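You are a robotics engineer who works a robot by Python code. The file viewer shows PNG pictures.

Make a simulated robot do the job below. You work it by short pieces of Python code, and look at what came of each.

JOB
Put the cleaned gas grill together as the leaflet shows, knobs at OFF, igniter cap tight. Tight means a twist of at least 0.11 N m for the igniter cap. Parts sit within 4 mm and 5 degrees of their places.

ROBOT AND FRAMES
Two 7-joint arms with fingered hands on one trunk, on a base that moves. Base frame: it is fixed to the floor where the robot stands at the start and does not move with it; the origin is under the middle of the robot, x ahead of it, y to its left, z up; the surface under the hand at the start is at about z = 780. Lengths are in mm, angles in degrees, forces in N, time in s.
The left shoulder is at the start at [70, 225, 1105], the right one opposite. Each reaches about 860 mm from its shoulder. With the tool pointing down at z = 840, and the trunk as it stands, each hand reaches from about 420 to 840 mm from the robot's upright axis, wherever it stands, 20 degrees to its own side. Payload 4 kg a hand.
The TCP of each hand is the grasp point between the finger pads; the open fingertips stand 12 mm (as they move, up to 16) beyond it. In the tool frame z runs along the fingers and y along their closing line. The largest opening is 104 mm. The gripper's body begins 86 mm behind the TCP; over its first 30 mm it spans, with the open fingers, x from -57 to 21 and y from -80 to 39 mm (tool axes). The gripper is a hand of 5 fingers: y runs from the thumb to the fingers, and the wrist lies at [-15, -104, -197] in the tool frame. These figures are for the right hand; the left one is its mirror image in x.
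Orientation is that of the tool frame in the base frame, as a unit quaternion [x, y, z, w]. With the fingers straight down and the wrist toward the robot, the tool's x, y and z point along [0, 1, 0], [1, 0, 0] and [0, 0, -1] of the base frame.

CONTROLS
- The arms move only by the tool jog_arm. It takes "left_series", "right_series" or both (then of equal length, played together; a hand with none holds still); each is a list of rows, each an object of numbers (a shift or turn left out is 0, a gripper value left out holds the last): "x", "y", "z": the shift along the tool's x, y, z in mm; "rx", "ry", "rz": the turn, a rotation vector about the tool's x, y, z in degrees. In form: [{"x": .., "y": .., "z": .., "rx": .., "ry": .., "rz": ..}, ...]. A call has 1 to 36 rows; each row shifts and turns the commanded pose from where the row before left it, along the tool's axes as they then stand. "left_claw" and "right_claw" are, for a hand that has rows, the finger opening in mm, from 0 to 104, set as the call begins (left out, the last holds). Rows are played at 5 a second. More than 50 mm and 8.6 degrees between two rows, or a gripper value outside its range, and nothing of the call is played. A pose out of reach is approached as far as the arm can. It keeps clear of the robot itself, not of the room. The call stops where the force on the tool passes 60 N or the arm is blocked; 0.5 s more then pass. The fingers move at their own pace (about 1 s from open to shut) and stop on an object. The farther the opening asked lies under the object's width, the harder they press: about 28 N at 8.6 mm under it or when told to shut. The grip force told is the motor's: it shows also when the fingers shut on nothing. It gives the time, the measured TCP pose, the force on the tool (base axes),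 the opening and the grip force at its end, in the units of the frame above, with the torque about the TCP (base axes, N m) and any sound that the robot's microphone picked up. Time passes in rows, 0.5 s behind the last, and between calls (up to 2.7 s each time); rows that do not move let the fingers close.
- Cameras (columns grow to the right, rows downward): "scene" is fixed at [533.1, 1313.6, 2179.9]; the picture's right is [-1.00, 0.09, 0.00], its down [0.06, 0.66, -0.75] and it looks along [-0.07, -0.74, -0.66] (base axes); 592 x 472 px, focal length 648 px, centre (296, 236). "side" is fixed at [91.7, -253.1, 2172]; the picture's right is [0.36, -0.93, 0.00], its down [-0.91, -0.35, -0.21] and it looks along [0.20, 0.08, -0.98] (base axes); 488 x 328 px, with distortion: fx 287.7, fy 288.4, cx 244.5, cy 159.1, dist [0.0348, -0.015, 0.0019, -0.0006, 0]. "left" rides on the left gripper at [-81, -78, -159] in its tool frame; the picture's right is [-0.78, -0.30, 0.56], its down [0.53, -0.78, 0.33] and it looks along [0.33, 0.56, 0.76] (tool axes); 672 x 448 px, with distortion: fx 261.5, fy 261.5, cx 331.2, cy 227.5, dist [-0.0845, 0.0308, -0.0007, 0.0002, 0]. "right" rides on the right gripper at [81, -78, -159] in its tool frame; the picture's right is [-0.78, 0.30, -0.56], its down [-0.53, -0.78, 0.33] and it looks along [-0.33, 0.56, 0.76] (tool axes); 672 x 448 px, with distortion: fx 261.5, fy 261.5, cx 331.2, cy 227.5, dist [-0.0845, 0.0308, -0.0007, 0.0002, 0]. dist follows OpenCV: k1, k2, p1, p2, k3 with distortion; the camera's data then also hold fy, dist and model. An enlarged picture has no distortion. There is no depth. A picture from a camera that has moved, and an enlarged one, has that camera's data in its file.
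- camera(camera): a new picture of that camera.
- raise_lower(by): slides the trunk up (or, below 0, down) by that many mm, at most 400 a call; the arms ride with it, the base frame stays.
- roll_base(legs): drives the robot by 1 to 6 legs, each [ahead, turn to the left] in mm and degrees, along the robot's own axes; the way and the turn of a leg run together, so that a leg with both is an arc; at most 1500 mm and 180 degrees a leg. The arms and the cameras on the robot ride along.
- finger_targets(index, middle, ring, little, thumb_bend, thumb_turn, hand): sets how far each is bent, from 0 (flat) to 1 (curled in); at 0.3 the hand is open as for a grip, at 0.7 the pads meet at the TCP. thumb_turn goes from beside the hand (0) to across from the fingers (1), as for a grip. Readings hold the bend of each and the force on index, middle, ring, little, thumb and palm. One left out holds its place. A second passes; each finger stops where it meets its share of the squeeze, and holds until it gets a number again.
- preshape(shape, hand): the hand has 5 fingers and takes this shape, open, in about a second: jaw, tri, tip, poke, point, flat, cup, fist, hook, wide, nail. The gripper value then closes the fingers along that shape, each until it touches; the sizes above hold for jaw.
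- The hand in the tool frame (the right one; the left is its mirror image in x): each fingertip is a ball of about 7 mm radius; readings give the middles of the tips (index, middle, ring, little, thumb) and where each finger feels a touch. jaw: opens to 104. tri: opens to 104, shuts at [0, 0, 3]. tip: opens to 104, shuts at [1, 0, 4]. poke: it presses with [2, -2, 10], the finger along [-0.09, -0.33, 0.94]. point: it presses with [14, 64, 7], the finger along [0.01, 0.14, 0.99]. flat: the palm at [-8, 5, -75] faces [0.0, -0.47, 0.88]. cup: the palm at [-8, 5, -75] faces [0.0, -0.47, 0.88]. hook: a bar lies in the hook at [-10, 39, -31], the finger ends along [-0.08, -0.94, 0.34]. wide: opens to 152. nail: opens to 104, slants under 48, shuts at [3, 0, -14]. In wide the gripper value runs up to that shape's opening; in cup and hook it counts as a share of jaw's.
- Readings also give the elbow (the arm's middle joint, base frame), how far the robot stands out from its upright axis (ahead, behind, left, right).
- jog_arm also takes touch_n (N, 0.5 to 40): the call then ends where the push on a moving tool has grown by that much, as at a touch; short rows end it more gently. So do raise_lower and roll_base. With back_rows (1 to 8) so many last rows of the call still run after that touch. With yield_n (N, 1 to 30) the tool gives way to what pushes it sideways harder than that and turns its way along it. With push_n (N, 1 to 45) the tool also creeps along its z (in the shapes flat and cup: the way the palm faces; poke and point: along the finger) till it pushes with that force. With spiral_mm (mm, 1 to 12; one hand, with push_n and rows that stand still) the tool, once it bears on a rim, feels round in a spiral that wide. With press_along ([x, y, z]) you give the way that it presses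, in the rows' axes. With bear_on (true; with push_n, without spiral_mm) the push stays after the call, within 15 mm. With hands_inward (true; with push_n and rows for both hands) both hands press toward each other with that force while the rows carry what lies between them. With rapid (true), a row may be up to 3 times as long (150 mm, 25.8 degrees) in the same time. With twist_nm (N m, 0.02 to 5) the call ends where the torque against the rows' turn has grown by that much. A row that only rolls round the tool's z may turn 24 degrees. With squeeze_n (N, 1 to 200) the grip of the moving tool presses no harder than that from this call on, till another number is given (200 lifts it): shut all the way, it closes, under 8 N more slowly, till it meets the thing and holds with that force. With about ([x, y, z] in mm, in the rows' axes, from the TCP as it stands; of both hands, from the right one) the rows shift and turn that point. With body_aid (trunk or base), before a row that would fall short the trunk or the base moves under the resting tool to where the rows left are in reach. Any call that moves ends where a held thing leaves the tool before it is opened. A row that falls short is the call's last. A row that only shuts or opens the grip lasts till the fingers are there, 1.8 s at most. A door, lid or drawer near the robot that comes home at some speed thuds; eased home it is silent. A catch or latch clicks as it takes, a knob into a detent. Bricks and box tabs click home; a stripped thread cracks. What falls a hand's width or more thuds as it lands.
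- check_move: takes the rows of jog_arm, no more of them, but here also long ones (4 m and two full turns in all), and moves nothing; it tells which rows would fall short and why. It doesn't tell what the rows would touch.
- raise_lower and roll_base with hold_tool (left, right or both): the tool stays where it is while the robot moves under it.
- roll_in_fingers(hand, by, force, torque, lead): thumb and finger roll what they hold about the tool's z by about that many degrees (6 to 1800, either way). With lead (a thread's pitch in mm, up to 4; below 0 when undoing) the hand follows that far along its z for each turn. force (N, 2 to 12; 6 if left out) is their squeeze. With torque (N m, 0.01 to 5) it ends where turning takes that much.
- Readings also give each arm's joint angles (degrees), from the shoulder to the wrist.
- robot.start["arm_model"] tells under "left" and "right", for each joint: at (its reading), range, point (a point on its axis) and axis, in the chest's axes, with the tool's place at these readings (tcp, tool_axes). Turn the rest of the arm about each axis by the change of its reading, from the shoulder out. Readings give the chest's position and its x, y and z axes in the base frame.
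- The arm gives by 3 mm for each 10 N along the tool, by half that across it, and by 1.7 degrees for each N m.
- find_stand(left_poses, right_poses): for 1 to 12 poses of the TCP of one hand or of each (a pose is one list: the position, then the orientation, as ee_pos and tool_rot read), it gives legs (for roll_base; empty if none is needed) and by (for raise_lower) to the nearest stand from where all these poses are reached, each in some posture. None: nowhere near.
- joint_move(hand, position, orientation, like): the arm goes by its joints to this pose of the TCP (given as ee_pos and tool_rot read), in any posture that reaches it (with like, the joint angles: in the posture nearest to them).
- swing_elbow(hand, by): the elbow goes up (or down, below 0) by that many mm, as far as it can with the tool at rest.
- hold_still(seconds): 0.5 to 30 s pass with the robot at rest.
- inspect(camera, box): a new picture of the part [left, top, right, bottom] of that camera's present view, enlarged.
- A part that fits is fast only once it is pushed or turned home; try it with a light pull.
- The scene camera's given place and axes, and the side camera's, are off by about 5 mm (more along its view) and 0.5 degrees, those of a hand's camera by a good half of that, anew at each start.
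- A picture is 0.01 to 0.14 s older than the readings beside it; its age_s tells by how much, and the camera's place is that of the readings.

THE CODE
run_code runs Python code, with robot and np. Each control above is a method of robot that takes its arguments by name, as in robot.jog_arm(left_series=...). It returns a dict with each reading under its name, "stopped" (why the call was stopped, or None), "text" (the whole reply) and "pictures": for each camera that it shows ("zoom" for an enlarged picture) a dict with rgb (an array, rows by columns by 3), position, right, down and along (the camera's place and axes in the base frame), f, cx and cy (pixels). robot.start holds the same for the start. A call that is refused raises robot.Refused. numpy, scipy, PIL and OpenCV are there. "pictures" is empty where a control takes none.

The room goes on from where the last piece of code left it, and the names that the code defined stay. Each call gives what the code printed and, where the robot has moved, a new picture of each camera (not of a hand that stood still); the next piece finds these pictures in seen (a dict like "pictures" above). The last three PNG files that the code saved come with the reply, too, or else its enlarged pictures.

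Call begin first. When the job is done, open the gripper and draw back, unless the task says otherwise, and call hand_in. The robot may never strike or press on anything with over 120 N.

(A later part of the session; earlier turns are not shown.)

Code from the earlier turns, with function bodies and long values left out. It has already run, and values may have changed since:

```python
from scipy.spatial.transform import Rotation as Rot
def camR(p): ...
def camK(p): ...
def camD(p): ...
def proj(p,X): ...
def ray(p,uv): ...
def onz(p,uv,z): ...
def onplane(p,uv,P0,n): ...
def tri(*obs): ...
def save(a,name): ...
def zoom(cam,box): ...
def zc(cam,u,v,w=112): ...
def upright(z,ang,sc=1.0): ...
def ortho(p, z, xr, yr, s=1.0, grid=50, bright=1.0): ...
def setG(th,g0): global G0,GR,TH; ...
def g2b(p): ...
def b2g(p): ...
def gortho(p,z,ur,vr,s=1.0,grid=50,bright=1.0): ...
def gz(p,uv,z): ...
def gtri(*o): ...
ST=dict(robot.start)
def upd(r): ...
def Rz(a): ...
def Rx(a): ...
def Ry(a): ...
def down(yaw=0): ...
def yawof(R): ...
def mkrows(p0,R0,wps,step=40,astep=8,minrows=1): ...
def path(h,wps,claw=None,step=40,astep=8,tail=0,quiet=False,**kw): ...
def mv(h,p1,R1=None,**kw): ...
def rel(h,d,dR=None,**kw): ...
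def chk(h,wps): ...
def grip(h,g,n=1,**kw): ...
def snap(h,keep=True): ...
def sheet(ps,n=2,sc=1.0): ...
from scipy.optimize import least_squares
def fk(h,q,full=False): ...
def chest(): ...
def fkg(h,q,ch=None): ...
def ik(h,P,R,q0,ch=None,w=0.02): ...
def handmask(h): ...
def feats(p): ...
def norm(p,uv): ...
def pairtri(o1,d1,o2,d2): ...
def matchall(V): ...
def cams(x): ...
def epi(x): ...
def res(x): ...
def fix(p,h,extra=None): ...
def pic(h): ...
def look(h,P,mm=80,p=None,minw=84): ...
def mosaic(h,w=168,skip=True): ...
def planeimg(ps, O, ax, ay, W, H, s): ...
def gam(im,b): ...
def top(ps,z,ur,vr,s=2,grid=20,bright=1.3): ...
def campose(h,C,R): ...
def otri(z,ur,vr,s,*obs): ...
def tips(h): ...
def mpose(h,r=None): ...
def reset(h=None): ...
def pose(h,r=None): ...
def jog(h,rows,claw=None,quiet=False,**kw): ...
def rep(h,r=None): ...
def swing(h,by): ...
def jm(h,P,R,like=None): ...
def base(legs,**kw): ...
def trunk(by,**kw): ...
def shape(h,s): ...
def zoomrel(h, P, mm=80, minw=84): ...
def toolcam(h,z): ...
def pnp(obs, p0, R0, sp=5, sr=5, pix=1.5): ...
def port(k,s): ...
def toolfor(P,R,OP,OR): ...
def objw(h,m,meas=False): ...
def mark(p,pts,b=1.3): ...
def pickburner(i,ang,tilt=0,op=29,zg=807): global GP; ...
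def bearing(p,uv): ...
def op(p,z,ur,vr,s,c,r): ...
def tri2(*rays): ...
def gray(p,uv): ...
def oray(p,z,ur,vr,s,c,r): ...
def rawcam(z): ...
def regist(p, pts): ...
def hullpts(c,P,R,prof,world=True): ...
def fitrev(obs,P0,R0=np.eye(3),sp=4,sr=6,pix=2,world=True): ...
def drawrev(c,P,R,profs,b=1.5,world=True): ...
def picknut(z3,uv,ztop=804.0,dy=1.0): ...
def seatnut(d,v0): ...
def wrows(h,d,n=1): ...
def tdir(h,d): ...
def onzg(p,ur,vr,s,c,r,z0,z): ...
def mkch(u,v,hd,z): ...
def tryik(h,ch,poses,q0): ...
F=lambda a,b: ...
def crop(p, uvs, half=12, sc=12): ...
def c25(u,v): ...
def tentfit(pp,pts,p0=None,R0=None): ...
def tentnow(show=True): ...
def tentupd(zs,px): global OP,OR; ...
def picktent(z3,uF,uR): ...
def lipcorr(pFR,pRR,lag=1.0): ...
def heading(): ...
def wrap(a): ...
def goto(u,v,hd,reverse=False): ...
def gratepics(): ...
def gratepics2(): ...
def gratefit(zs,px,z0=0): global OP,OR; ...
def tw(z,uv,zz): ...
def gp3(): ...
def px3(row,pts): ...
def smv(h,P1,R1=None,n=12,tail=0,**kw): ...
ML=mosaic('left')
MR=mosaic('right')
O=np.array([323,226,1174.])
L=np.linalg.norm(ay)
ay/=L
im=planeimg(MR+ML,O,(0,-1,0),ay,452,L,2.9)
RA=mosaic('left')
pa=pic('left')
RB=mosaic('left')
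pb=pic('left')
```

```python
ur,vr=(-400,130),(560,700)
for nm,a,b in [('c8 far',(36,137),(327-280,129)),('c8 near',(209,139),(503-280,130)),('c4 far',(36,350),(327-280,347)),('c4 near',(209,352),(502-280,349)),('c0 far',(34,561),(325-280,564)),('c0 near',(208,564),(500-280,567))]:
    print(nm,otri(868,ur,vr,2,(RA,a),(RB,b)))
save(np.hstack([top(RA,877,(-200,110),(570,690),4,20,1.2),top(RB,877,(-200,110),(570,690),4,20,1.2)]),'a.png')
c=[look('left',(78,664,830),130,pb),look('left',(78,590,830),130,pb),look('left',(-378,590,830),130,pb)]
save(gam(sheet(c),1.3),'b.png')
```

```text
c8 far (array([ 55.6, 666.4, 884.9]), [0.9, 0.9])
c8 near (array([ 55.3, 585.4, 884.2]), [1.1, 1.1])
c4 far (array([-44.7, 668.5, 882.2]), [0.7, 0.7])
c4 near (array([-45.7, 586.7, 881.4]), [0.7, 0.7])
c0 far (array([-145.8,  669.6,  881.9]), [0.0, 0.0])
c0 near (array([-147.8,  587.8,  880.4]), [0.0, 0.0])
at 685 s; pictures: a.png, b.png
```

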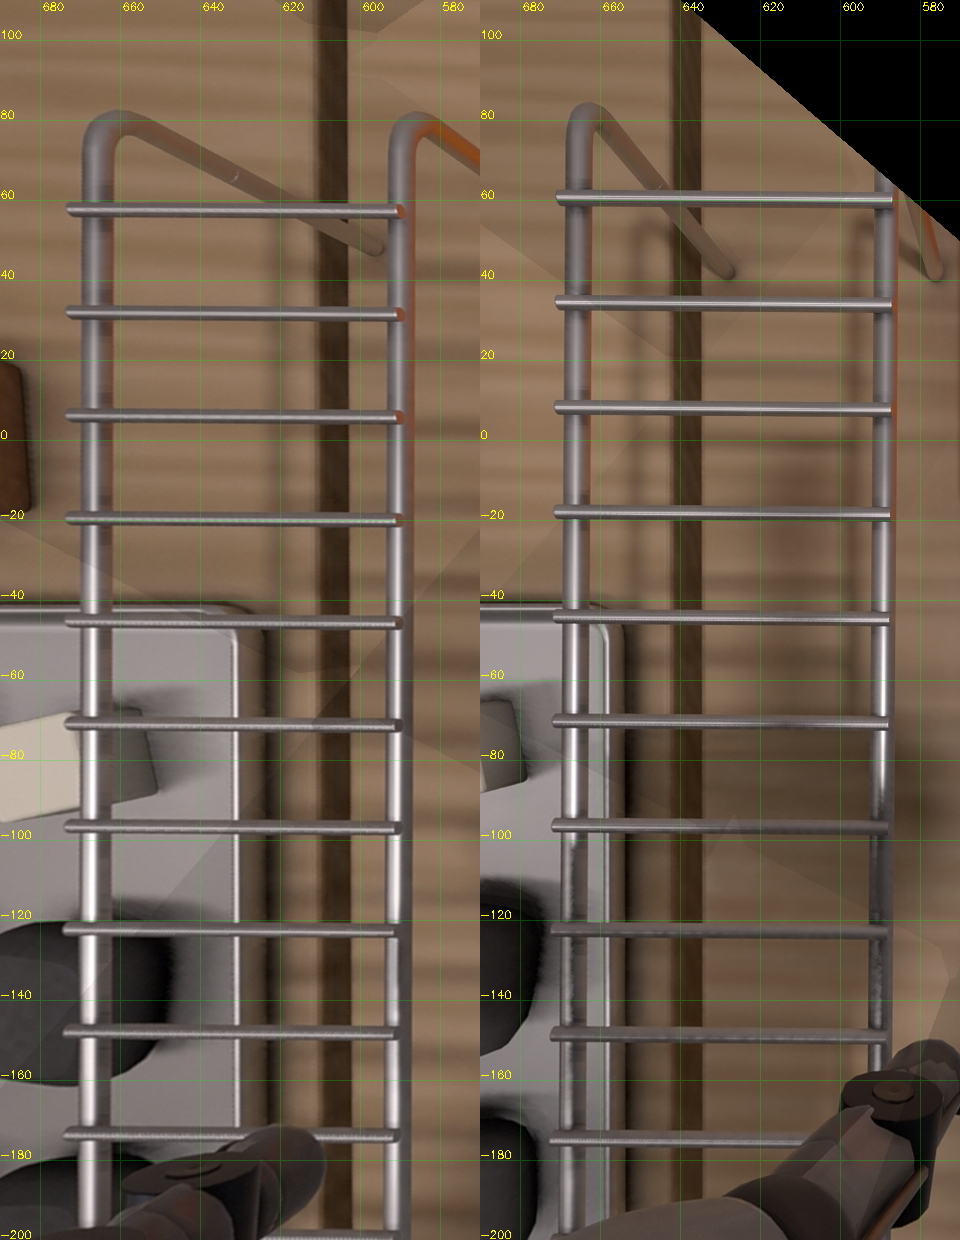

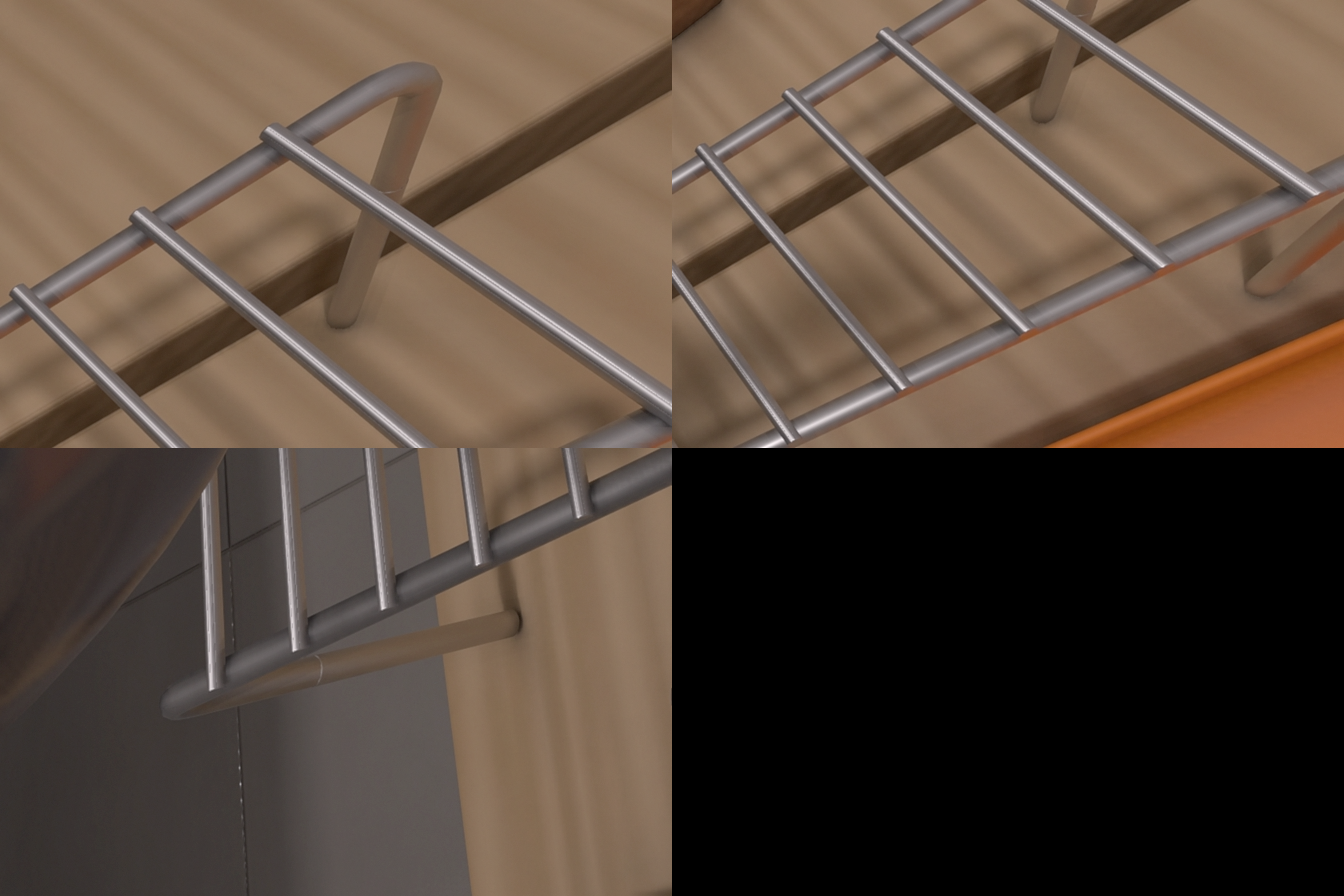

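```python
print(gz(c[0],(341,317),782),gz(c[1],(1263-672,283),782),gz(c[2],(511,624-448),782))
r=mv('left',(-141.5,628.5,905),down(89.2),claw=100)
r=mv('left',(-141.5,628.5,875.5),down(89.2),step=5,touch_n=3)
tips('left')
pb=pic('left');save(gam(look('left',(-141.5,628.5,875),200,pb)['rgb'],1.4),'a.png')
save(gam(zoom('scene',[240,340,330,410])['rgb'],1.2),'b.png')
```

```text
[ 84.23 663.17 782.  ] [ 84.39 588.16 782.  ] [-373.14  590.7   782.  ]
left: p[-141.5  628.8  904.6] (d[-0.   0.5 -0.6]) yaw 89.3 z[-0. -0. -1.] F[ 0.1 -0.1  0.2] T[-0.03  0.   -0.01] gap 94.1 grip 0.0 ff[0.0, 0.1, 0.0, 0.0, 0.0, 0.0] elb[-449.  593. 1177.] j[  86   70 -100   88   54  -89  112]  | stops so far: 1
left: p[-141.5  628.3  875.7] (d[ 0.1 -0.4  0.5]) yaw 89.3 z[-0. -0. -1.] F[-0.1 -0.1  1.1] T[ 0.02  0.04 -0.03] gap 94.1 grip 0.0 ff[0.0, 0.1, 0.0, 0.0, 0.1, 0.0] elb[-444.  594. 1170.] j[  82   69 -100   86   53  -86  114]  | stops so far: 1
tips tool [[-5.7, 56.0, 3.9], [10.4, 57.7, 3.8], [28.1, 57.0, 0.0], [43.3, 55.6, -18.7], [0.3, -57.6, 2.2]]
tips world [[-135.0, 684.3, 871.8], [-151.1, 686.2, 871.9], [-168.8, 685.7, 875.7], [-184.0, 684.5, 894.4], [-142.5, 570.8, 873.5]]
at 687 s; pictures: scene, left, side, a.png, b.png
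```

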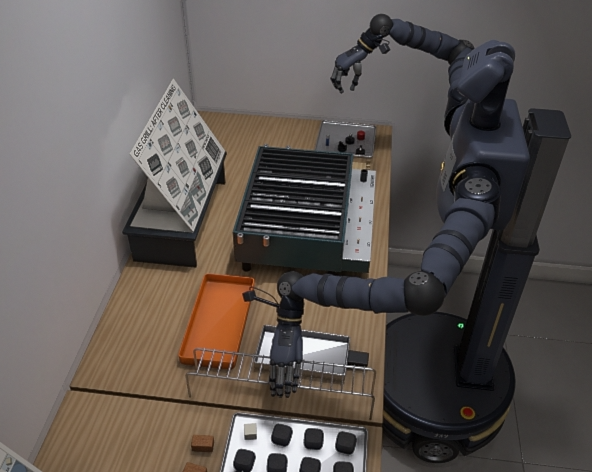

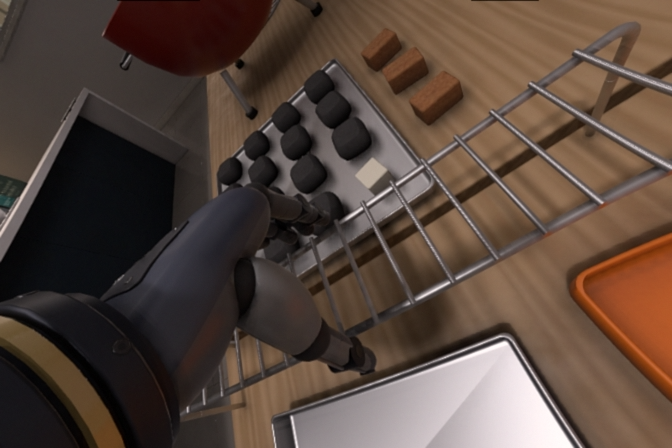

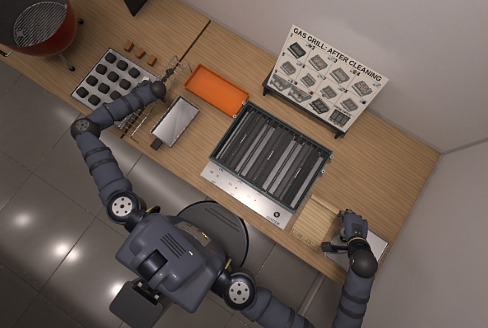

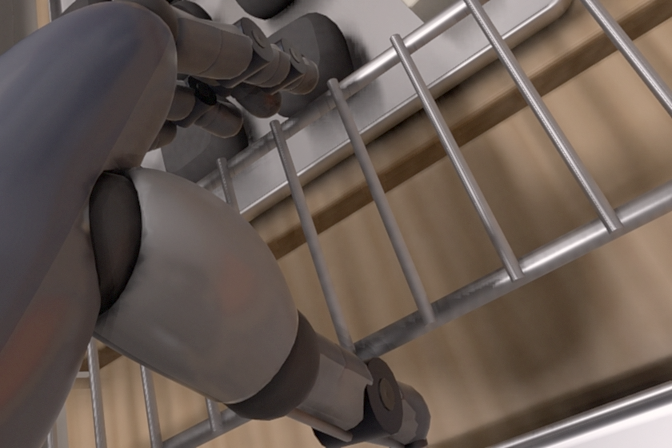

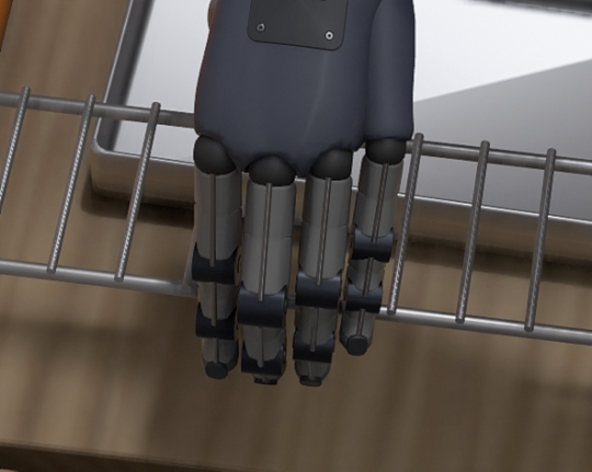

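```python
z0=look('left',(-141.5,628.5,875),200,pb)
def rawcam_(z): return z
zr=zoom('left',[200,170,452,338])
p,R=pose('left')
# rack frame = tool axes: x along the rack, y across, z down; origin middle of the long wires' plane
tc=dict(z0);pm,Rm=mpose('left')
tc['position']=Rm.T@(b2g(z0['position'])-pm)
for k_ in('right','down','along'): tc[k_]=Rm.T@(GR.T@np.array(z0[k_]))
obs=[(tc,(25.4,41,-4),(222,159)),(tc,(0,41,-4),(274,122)),(tc,(-25.4,41,-4),(333,81)),(tc,(-50.8,41,-4),(395,36)),(tc,(-25.4,-41,-4),(428,320)),(tc,(-50.8,-41,-4),(517,276)),(tc,(-76.2,-41,-4),(614,228))]
OP,OR=pnp(obs,np.array([4,0,-2.5]),np.eye(3),sp=8,sr=0.5,pix=2);print(OP,objw('left',(0,0,0)))
```

```text
pnp shift [ 3.49  0.86  3.    0.29 -0.   -0.29] rms px 0.99 sd [0.34 0.44 0.91 0.45 0.45 0.22]
[7.49 0.86 0.5 ] [-148.94  629.3   875.21]
at 687 s; pictures: 1376_zoom.png, 1377_zoom.png
```

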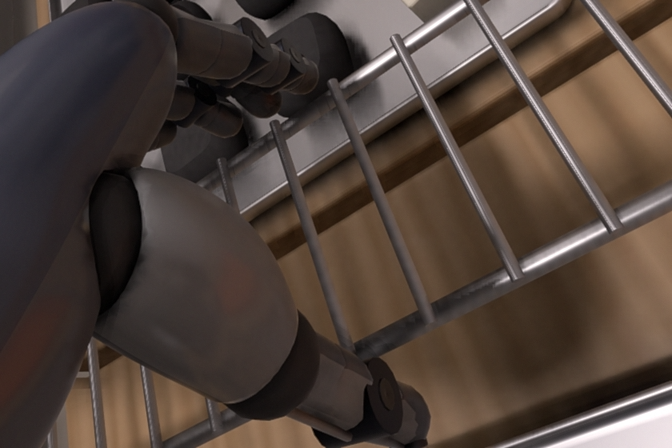

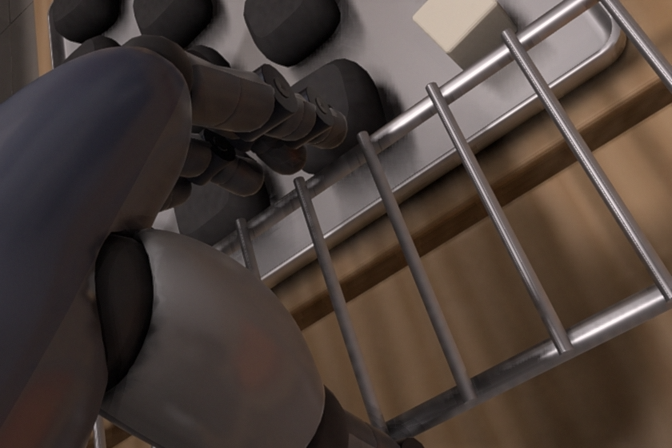

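```python
print(gz(z0,(274,122),881),gz(z0,(428,320),881),gz(z0,(614,228),881))
r=mv('left',(-141.5,628.3,873.5),down(89.5))
r=grip('left',0,n=6,squeeze_n=10)
r=grip('left',0,n=3,squeeze_n=18)
tips('left')
r=rel('left',(0,0,12),step=3,tail=3)
BX4=([545,85,657,160],[590,5,672,60],[165,370,277,445])
zs=[zoom('left',b) for b in BX4];save(gam(sheet(zs),1.4),'a.png')
```

```text
[-148.22  668.46  881.  ] [-123.74  587.91  881.  ] [-72.6 587.2 881. ]
left: p[-141.8  628.5  873.7] (d[-0.9  0.5  0.7]) yaw 89.5 z[ 0.  0. -1.] F[ 0.3  0.5 -0.1] T[-0.   -0.03 -0.01] gap 94.1 grip 0.1 ff[0.0, 0.0, 0.1, 0.0, 0.1, 0.1] elb[-447.  592. 1164.] j[  82   69 -100   86   52  -86  114]  | stops so far: 1
left: p[-141.9  628.5  873.6] (d[-0.5  0.1 -0.3]) yaw 89.4 z[ 0.  0. -1.] F[-0.5 -0.5 -0.2] T[-0.02  0.08 -0.1 ] gap 70.0 grip 10.4 ff[5.1, 2.8, 1.4, 2.4, 11.1, 0.0] elb[-445.  590. 1167.] j[  82   69 -100   86   53  -85  114]  | stops so far: 1
left: p[-141.9  628.5  873.5] (d[-0.1 -0.  -0.3]) yaw 89.4 z[ 0.  0. -1.] F[-0.3  1.3  0.2] T[0.03 0.07 0.02] gap 67.6 grip 18.0 ff[11.4, 4.7, 2.1, 2.8, 20.7, 0.0] elb[-444.  594. 1167.] j[  82   69 -100   86   53  -86  114]  | stops so far: 1
tips tool [[-5.0, 38.6, 4.2], [10.9, 35.2, 4.0], [28.4, 38.5, 0.3], [42.7, 37.7, -13.4], [-0.6, -47.7, 2.7]]
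tips world [[-136.5, 667.0, 869.4], [-152.5, 663.8, 869.6], [-169.9, 667.3, 873.3], [-184.2, 666.6, 887.0], [-141.8, 580.8, 870.7]]
left: p[-142.   628.5  885.8] (d[-0.3  0.2  1.2]) yaw 89.4 z[ 0.  0. -1.] F[ 0.6  0.7 -3.8] T[-0.01 -0.    0.01] gap 66.5 grip 17.8 ff[10.3, 4.7, 3.1, 2.1, 20.3, 0.0] elb[-450.  595. 1167.] j[ 83  70 -99  87  53 -87 113]  | stops so far: 1
at 694 s; pictures: scene, left, side, a.png
```

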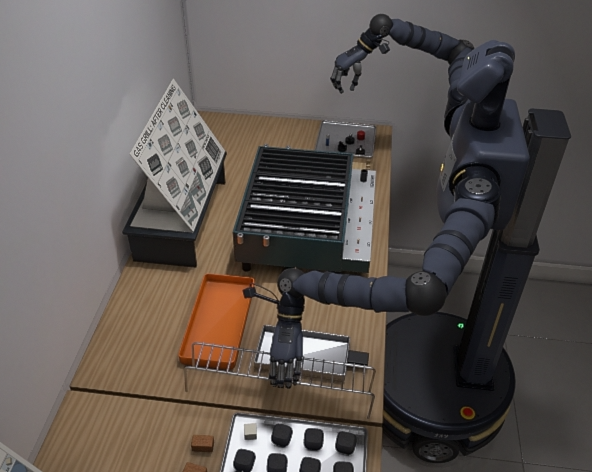

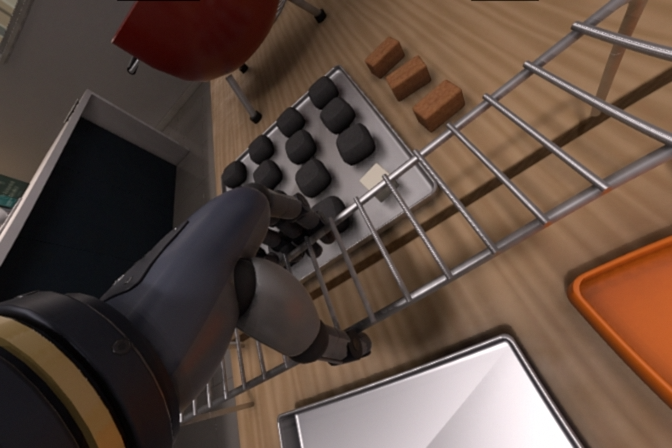

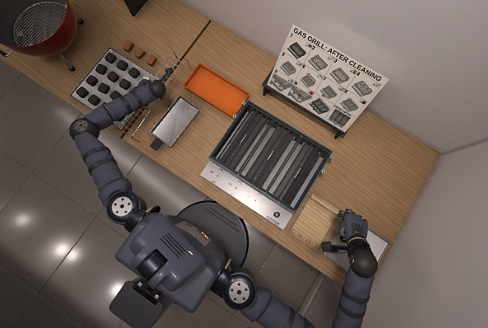

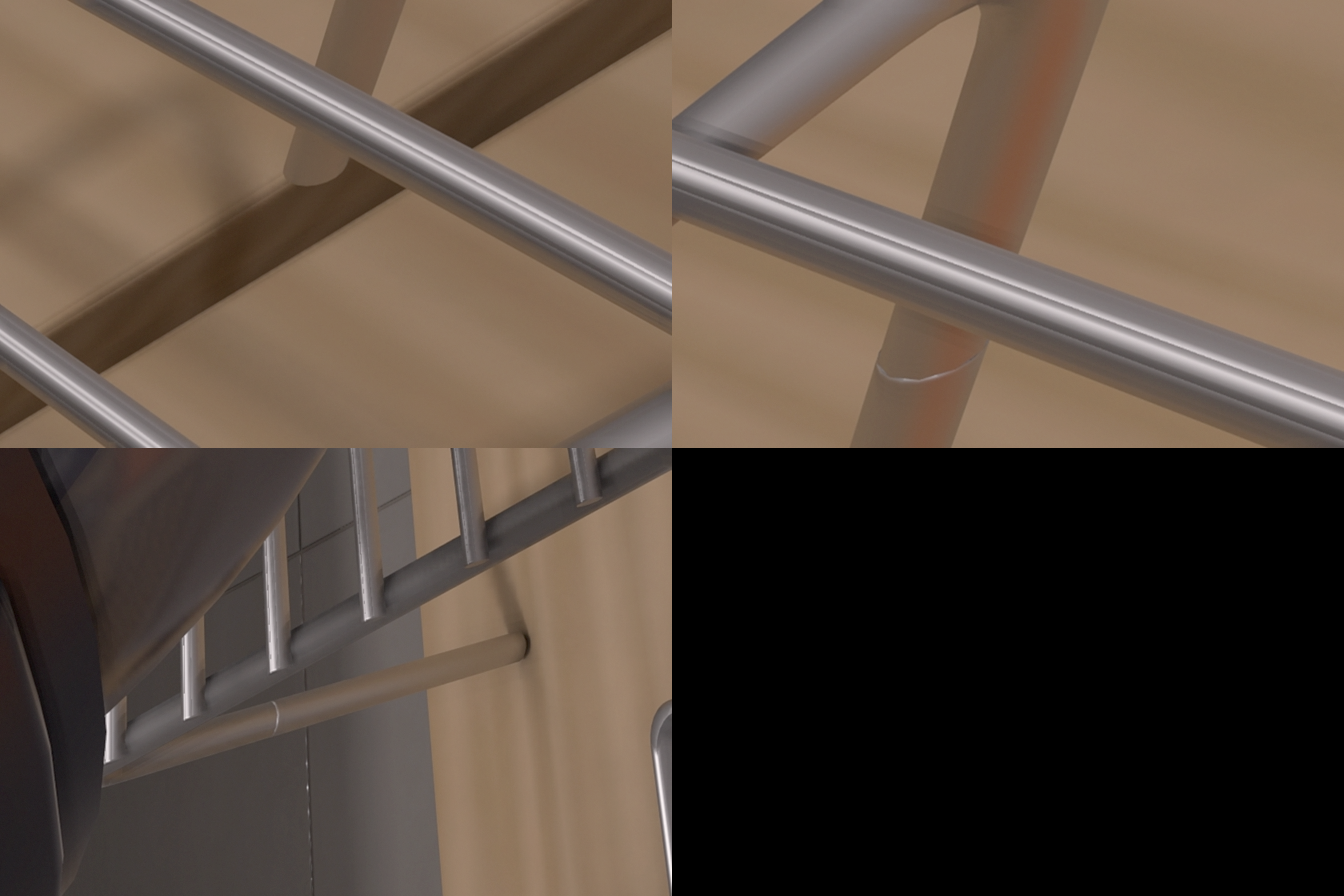

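```python
r=rel('left',(0,0,18),step=3,tail=5)
BX4=([545,70,657,145],[560,0,672,75],[560,130,672,205],[165,370,277,445])
zs=[zoom('left',b) for b in BX4];save(gam(sheet(zs),1.4),'a.png')
zr=zoom('left',[270,140,522,308+30]);save(gam(zr['rgb'],1.4),'b.png');tips('left')
```

```text
left: p[-142.   628.1  903.5] (d[ 0.3 -1.9 -1.3]) yaw 89.4 z[ 0.  0. -1.] F[ 0.2 -0.5 -3.3] T[-0.01 -0.02 -0.01] gap 66.6 grip 17.9 ff[9.8, 5.0, 3.5, 1.9, 19.7, 0.0] elb[-451.  597. 1176.] j[ 84  70 -98  88  53 -89 112]  | stops so far: 1
tips tool [[-6.8, 37.3, 4.3], [11.1, 33.8, 4.1], [28.1, 39.9, 1.9], [42.0, 36.7, -11.2], [-0.1, -47.8, 3.0]]
tips world [[-134.8, 665.3, 899.3], [-152.7, 662.0, 899.5], [-169.7, 668.3, 901.7], [-183.6, 665.2, 914.8], [-142.3, 580.3, 900.4]]
at 696 s; pictures: scene, left, side, a.png, b.png
```

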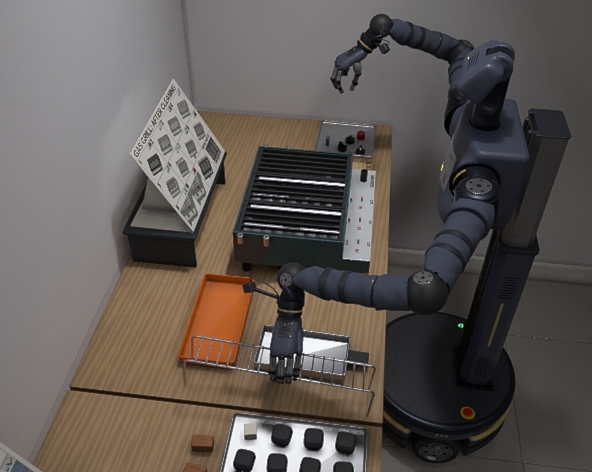

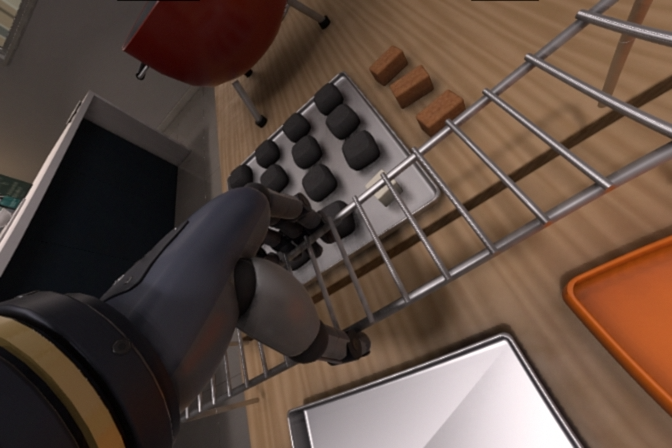

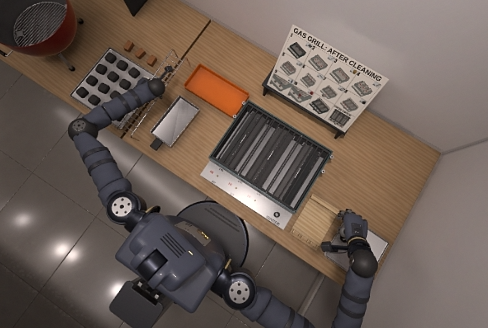

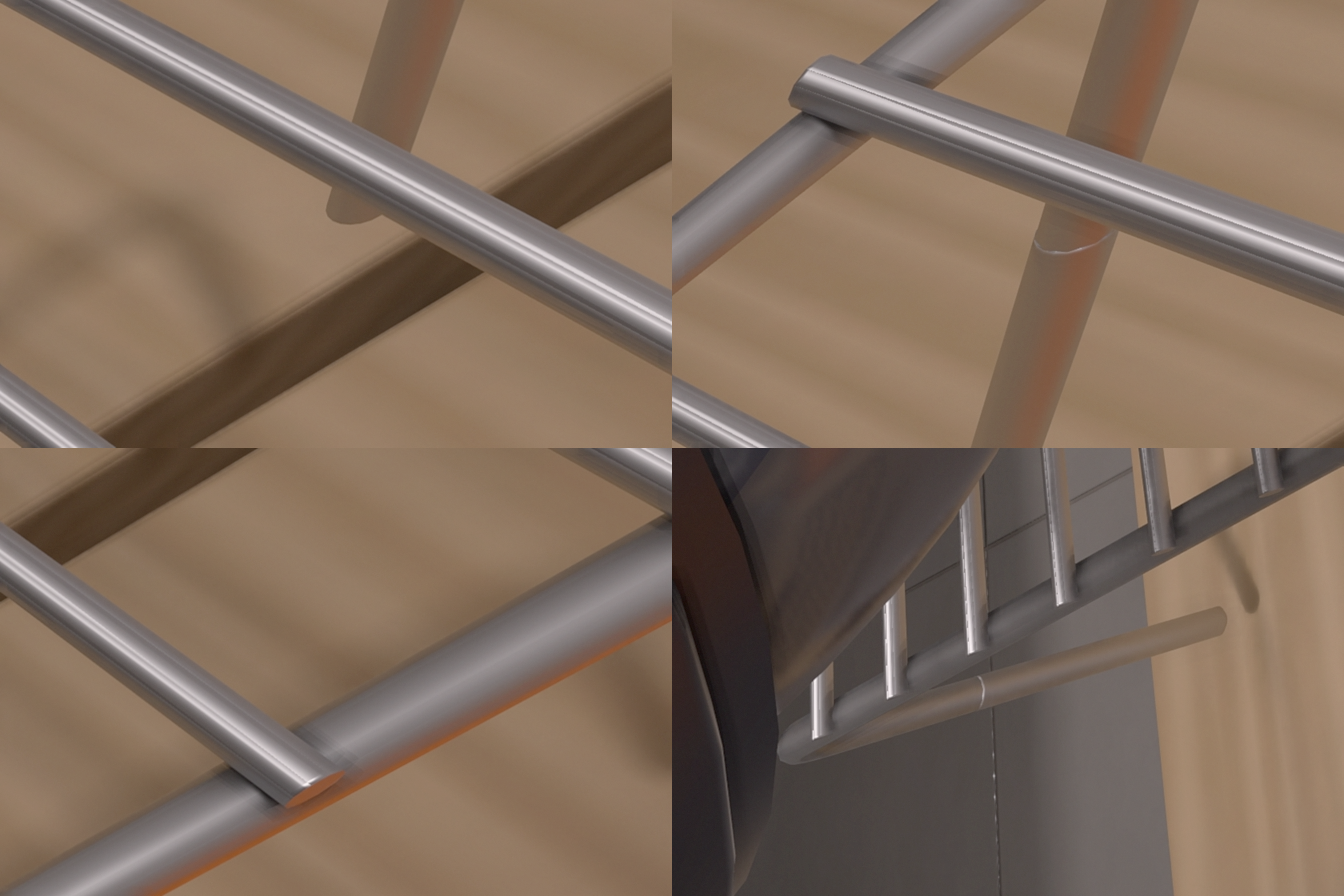

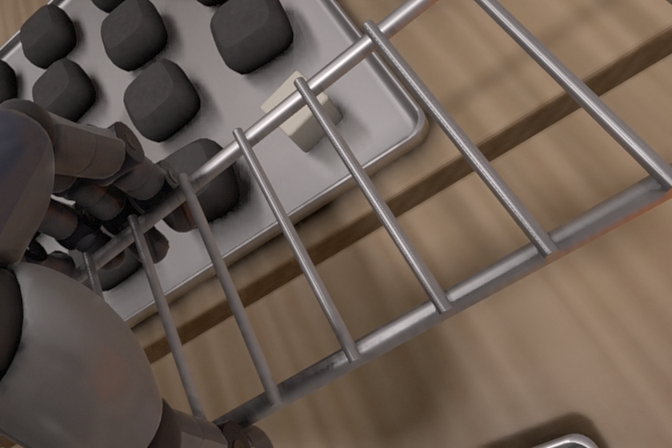

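```python
def rackobs(zs,zr):
    T=[toolcam('left',z) for z in zs];Tr=toolcam('left',zr)
    o=[(T[0],('leg',-1,1),(353,212)),(T[1],('w',8,1),(813-672,82)),(T[2],('w',6,-1),(316,789-448)),(T[3],('leg',1,-1),(1221-672,621-448))]
    for k_,(u,v) in zip(range(-8,-2),[(820,736),(893,695),(973,651),(1063,602),(1164,550),(1270,492)]): o.append((T[3],('w',k_,-1),(u-672,v-448)))
    for k_,uv in zip(range(-1,5),[(87,254),(132,217),(184,176),(238,131),(301,81),(370,25)]): o.append((Tr,('w',k_,1),uv))
    for k_,uv in zip(range(1,5),[(276,403),(353,359),(444,309),(549,251)]): o.append((Tr,('w',k_,-1),uv))
    return o
o=rackobs(zs,zr)
def mpt(m,q): 
    return np.array([m[1]*228.7,m[2]*37.5,q[2]]) if m[0]=='leg' else np.array([-m[1]*q[0],m[2]*q[1],-4])
def f(x):
    R=Rot.from_rotvec(np.radians(x[3:6])).as_matrix()
    return np.r_[np.concatenate([proj(c,x[:3]+R@mpt(m,x[6:]))[0]-uv for c,m,uv in o]),(x[6:]-[25.4,41,97])/[0.1,0.5,2]]
s=least_squares(f,np.array([7,0,-5,0,0,0,25.4,41,97.]));print(s.x.round(2),np.sqrt(np.mean(s.fun**2)).round(2),np.sqrt(np.diag(np.linalg.inv(s.jac.T@s.jac))).round(2));print(s.fun.round(0))
RQ=s.x[6:].copy();OP=s.x[:3].copy();OR=Rot.from_rotvec(np.radians(s.x[3:6])).as_matrix()
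for a in(-1,1):
    for b in(-1,1): print(objw('left',mpt(('leg',a,b),RQ)).round(1))
```

```text
[ 5.79 -1.14 -7.25 -1.27 -5.02 -0.54 25.32 40.37 99.22] 1.48 [0.16 0.12 0.24 0.1  0.04 0.02 0.04 0.09 0.35]
[ 1.  2.  0. -0. -2. -3. -3. -2. -0. -0.  1.  0.  2.  0.  1.  1. -2. -0. -1. -1.  0.  0.  0.  0. -2.  0. -1.  0. -2.  0. -2.  0.  1.  1.  2.  2.  2.  2.  3.
  3. -1. -1.  1.]
[ 88.9 591.6 831.4]
[ 88.8 666.5 833.2]
[-366.7  592.2  790.7]
[-366.7  667.2  792.5]
at 696 s; pictures: none, as the robot has not moved
```

```python
def rackpose(c,yaw=0,roll=0):
    # c = middle of the wires' plane; roll>0 lifts the left (+v) end
    return toolfor(c,Rx(roll)@down(yaw),OP,OR)
W=[rackpose((-148,628,960),89.5),rackpose((-150,560,1085),89.5),rackpose((-140,400,1090),45),rackpose((-100,200,1090),0),rackpose((-6.5,1,1090),0),rackpose((-6.5,1,1000),0)]
r=chk('left',W)
tryik('left',None,W,ST['left_joint angles'])
```

```text
every row is in reach
left fingertips at the last pose, as now bent (base frame): [[516.0, -300.0, 987.0], [517.0, -282.0, 989.0], [526.0, -267.0, 993.0], [527.0, -254.0, 1007.0], [435.0, -275.0, 990.0]]
[-142.85  628.88  952.25]  [ 90.  69. -96.  85.  57. -97. 103.] err 0.0 elb [-444.  595. 1186.]
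[-144.85  560.88 1077.25]  [ 108.   65.  -98.   92.   65. -115.  105.] err 0.0 elb [-427.  583. 1234.]
[-135.71  397.02 1082.25]  [ 104.   59.  -90.  113.   65. -106.   90.] err 0.0 elb [-396.  565. 1234.]
[ -99.08  194.86 1082.25]  [102.  38. -88. 109.  67. -88.  69.] err 0.0 elb [-313.  480. 1248.]
[  -5.58   -4.14 1082.25]  [100.  -2. -89.  62.  65. -84.  63.] err 0.0 elb [-256.  264. 1248.]
[ -5.58  -4.14 992.25]  [ 93.  -1. -94.  65.  59. -78.  68.] err 0.0 elb [-250.  269. 1203.]
at 696 s; pictures: scene, side
```

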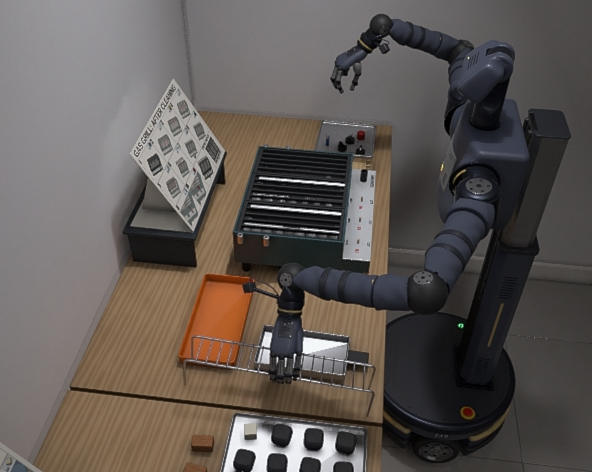

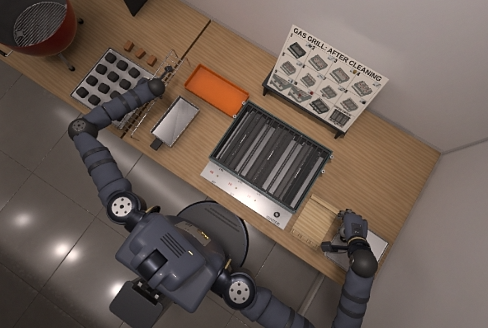

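```python
r=smv('left',*W[0],n=8)
if not r['stopped']: r=smv('left',*W[1],n=10)
if not r['stopped']: r=path('left',W[2:4],step=25,astep=5)
if not r['stopped']: r=smv('left',*W[4],n=12,tail=2)
zs=[zoom('left',b) for b in BX4];save(gam(sheet(zs),1.4),'a.png')
zr=zoom('left',[270,140,522,308+30]);save(gam(zr['rgb'],1.4),'b.png')
```

```text
left: p[-142.7  628.7  952.5] (d[ 0.5 -0.8  1. ]) yaw 89.0 z[-0.09 -0.02 -1.  ] F[ 0.5  0.3 -3.4] T[0.01 0.01 0.04] gap 65.7 grip 17.9 ff[11.6, 4.6, 3.4, 2.3, 19.8, 0.0] elb[-446.  595. 1188.] j[ 92  69 -98  85  58 -98 103]  | stops so far: 1
left: p[-145.3  561.1 1077.1] (d[-1.1  0.5 -0.4]) yaw 89.0 z[-0.09 -0.02 -1.  ] F[-0.2  0.3 -4.3] T[-0.   -0.03  0.02] gap 65.5 grip 18.1 ff[11.4, 4.2, 3.3, 1.7, 20.0, 0.0] elb[-426.  584. 1233.] j[ 108   65  -98   92   65 -116  104]  | stops so far: 1
left: p[ -98.5  194.5 1083.3] (d[ 0.3 -0.2  0.6]) yaw -0.4 z[-0.02  0.09 -1.  ] F[-0.3  1.  -3.6] T[ 0.01 -0.02  0.01] gap 65.4 grip 18.2 ff[12.0, 4.1, 3.8, 2.1, 19.8, 0.1] elb[-320.  478. 1255.] j[105  38 -91 108  69 -86  69]  | stops so far: 1
left: p[  -4.9   -4.4 1081.9] (d[ 0.6 -0.2 -0.2]) yaw -0.3 z[-0.02  0.09 -1.  ] F[-0.   0.1 -3.8] T[-0.01 -0.01 -0.01] gap 65.0 grip 18.3 ff[11.6, 4.0, 4.3, 2.2, 19.7, 0.0] elb[-260.  263. 1256.] j[102  -1 -91  63  66 -82  64]  | stops so far: 1
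at 708 s; pictures: scene, left, side, a.png, b.png
```

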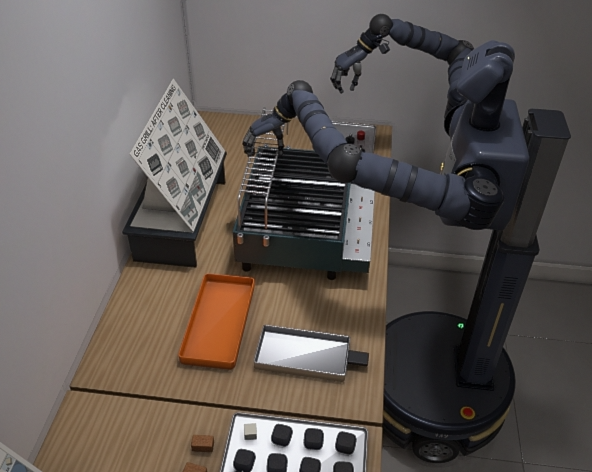

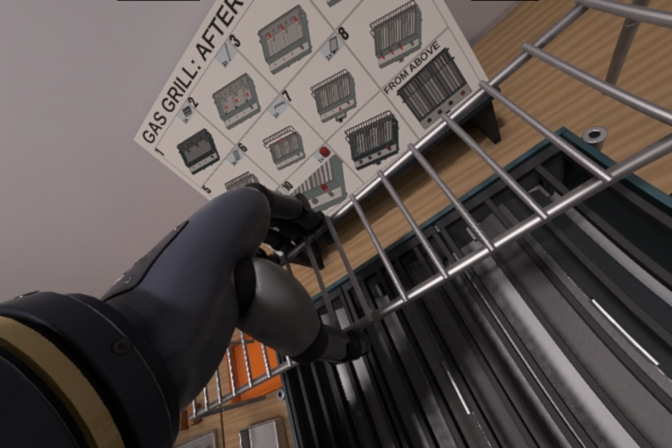

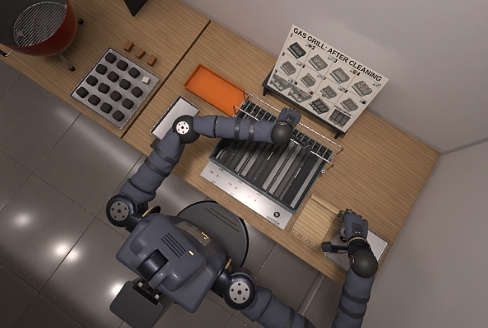

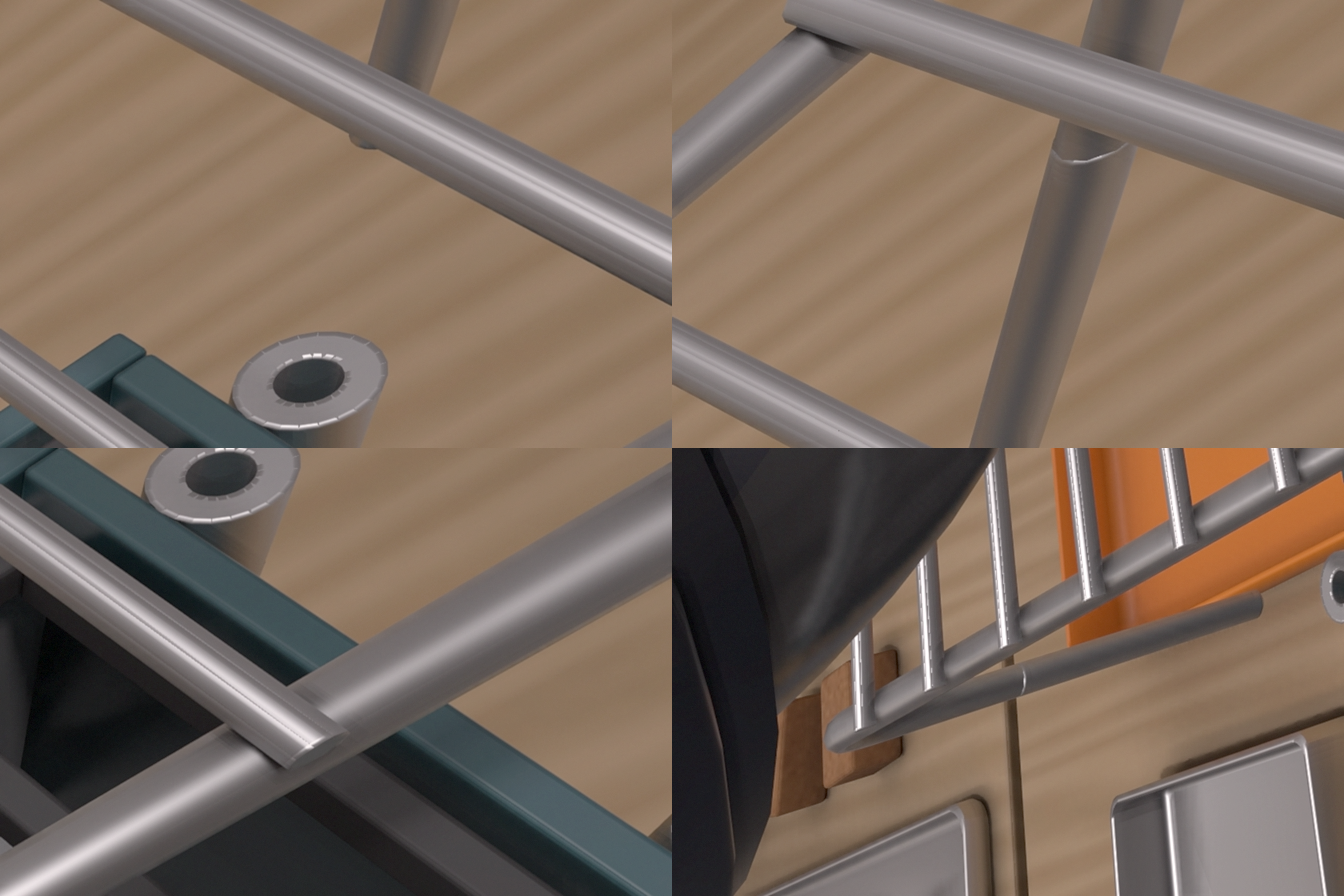

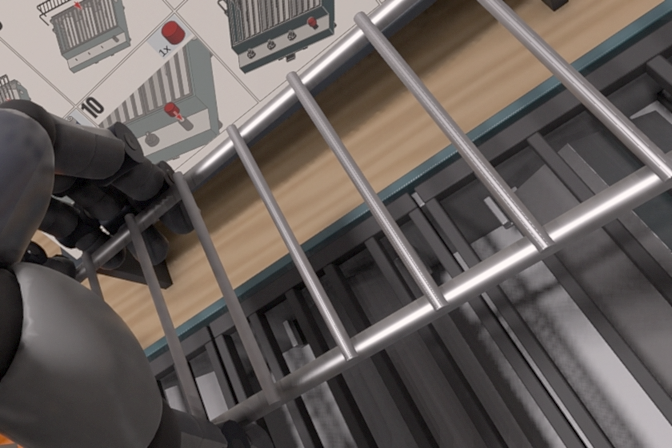

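```python
def rackfit(o):
    global OP,OR
    OP,OR=pnp([(c,mpt(m,RQ),uv) for c,m,uv in o],OP,OR,sp=5,sr=4,pix=2)
    print('OP',OP.round(1),Rot.from_matrix(OR).as_rotvec(degrees=True).round(2))
    for nm,a,b in(('RF',-1,-1),('RR',-1,1),('LF',1,-1),('LR',1,1)): print(nm,objw('left',mpt(('leg',a,b),RQ)).round(1))
T=[toolcam('left',z) for z in zs];Tr=toolcam('left',zr)
o=[(T[0],('leg',-1,1),(376,137)),(T[2],('w',6,-1),(314,751-448)),(T[3],('leg',1,-1),(1256-672,604-448))]
for k_,(u,v) in zip(range(-8,-2),[(865,727),(933,687),(1009,645),(1094,597),(1186,544),(1286,487)]): o.append((T[3],('w',k_,-1),(u-672,v-448)))
for k_,uv in zip(range(0,5),[(129,218),(179,175),(232,127),(293,76),(360,16)]): o.append((Tr,('w',k_,1),uv))
for k_,uv in zip(range(1,5),[(272,401),(349,357),(439,305),(544,246)]): o.append((Tr,('w',k_,-1),uv))
rackfit(o)
# candidate observer poses of the right hand
for C_,Rr in [((-190,-300,1130),down(10)),((-200,-260,1140),down(0)),((-170,-330,1150),down(-20))]:
    Pt=campose('right',C_,Rr);print(Pt.round(0))
    q,e,el=ik('right',Pt,Rr,ST['right_joint angles']);print(q.round(0),round(e,1),el.round(0))
```

```text
pnp shift [ 0.23  0.41 -0.23 -0.78 -2.08 -0.28] rms px 1.38 sd [0.1  0.08 0.12 0.11 0.05 0.03]
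OP [ 6.  -0.7 -7.5] [-2.05 -7.1  -0.81]
RF [ -39.7 -231.5  998.6]
RR [  35.3 -230.9  999.9]
LF [-42.6 225.6 981.7]
LR [ 32.4 226.1 983. ]
[ -99. -366.  971.]
[ 77.  79. -79.  98.  81. -53.  11.] 0.0 [-499. -479. 1173.]
[-122. -341.  981.]
[ 78.  81. -78. 109.  69. -58.  33.] 0.0 [-510. -482. 1176.]
[-124. -433.  991.]
[ 79.  85. -78. 103.  65. -63.  43.] 0.0 [-529. -486. 1182.]
at 708 s; pictures: none, as the robot has not moved
```

```python
Rr=down(15);Pt=campose('right',(-170,-290,1160),Rr);print(Pt)
r=mv('right',Pt,Rr,step=35)
r=smv('left',*rackpose((-6.5,1,1061),0,0),n=8,tail=2)
def legpics():
    pL=pic('left');pR=pic('right')
    c=[look('right',(-44.3,-227.4,957),40,pR,minw=60),look('right',(31.5,-227.4,957),40,pR,minw=60),look('left',(31.5,-227.4,957),40,pL,minw=60),look('left',(-44.5,230,957),40,pL,minw=60)]
    save(gam(sheet(c),1.3),'a.png');return c
c=legpics()
zs=[zoom('left',b) for b in BX4];save(gam(sheet(zs),1.4),'b.png')
```

```text
[ -73.69 -348.05 1001.  ]
right: p[ -73.6 -348.2 1000.6] (d[ 0.1 -0.1 -0.4]) yaw 15.0 z[ 0. -0. -1.] F[ 0.   0.3 -0.2] T[ 0.01 -0.02  0.  ] gap 19.6 grip 0.2 ff[0.0, 0.0, 0.0, 0.1, 0.0, 0.1] elb[-471. -469. 1172.] j[ 79  74 -75  93  84 -58   4]  | stops so far: 1
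left: p[  -6.4   -3.9 1052.2] (d[-0.5  0.3 -1.1]) yaw -0.7 z[-0.04  0.13 -0.99] F[-0.3  0.  -3.4] T[-0.01 -0.   -0.01] gap 64.6 grip 17.7 ff[12.2, 3.8, 4.0, 2.0, 19.4, 0.1] elb[-258.  258. 1245.] j[100  -2 -94  63  66 -81  64]  | stops so far: 1
at 712 s; pictures: scene, right, left, side, a.png, b.png
```

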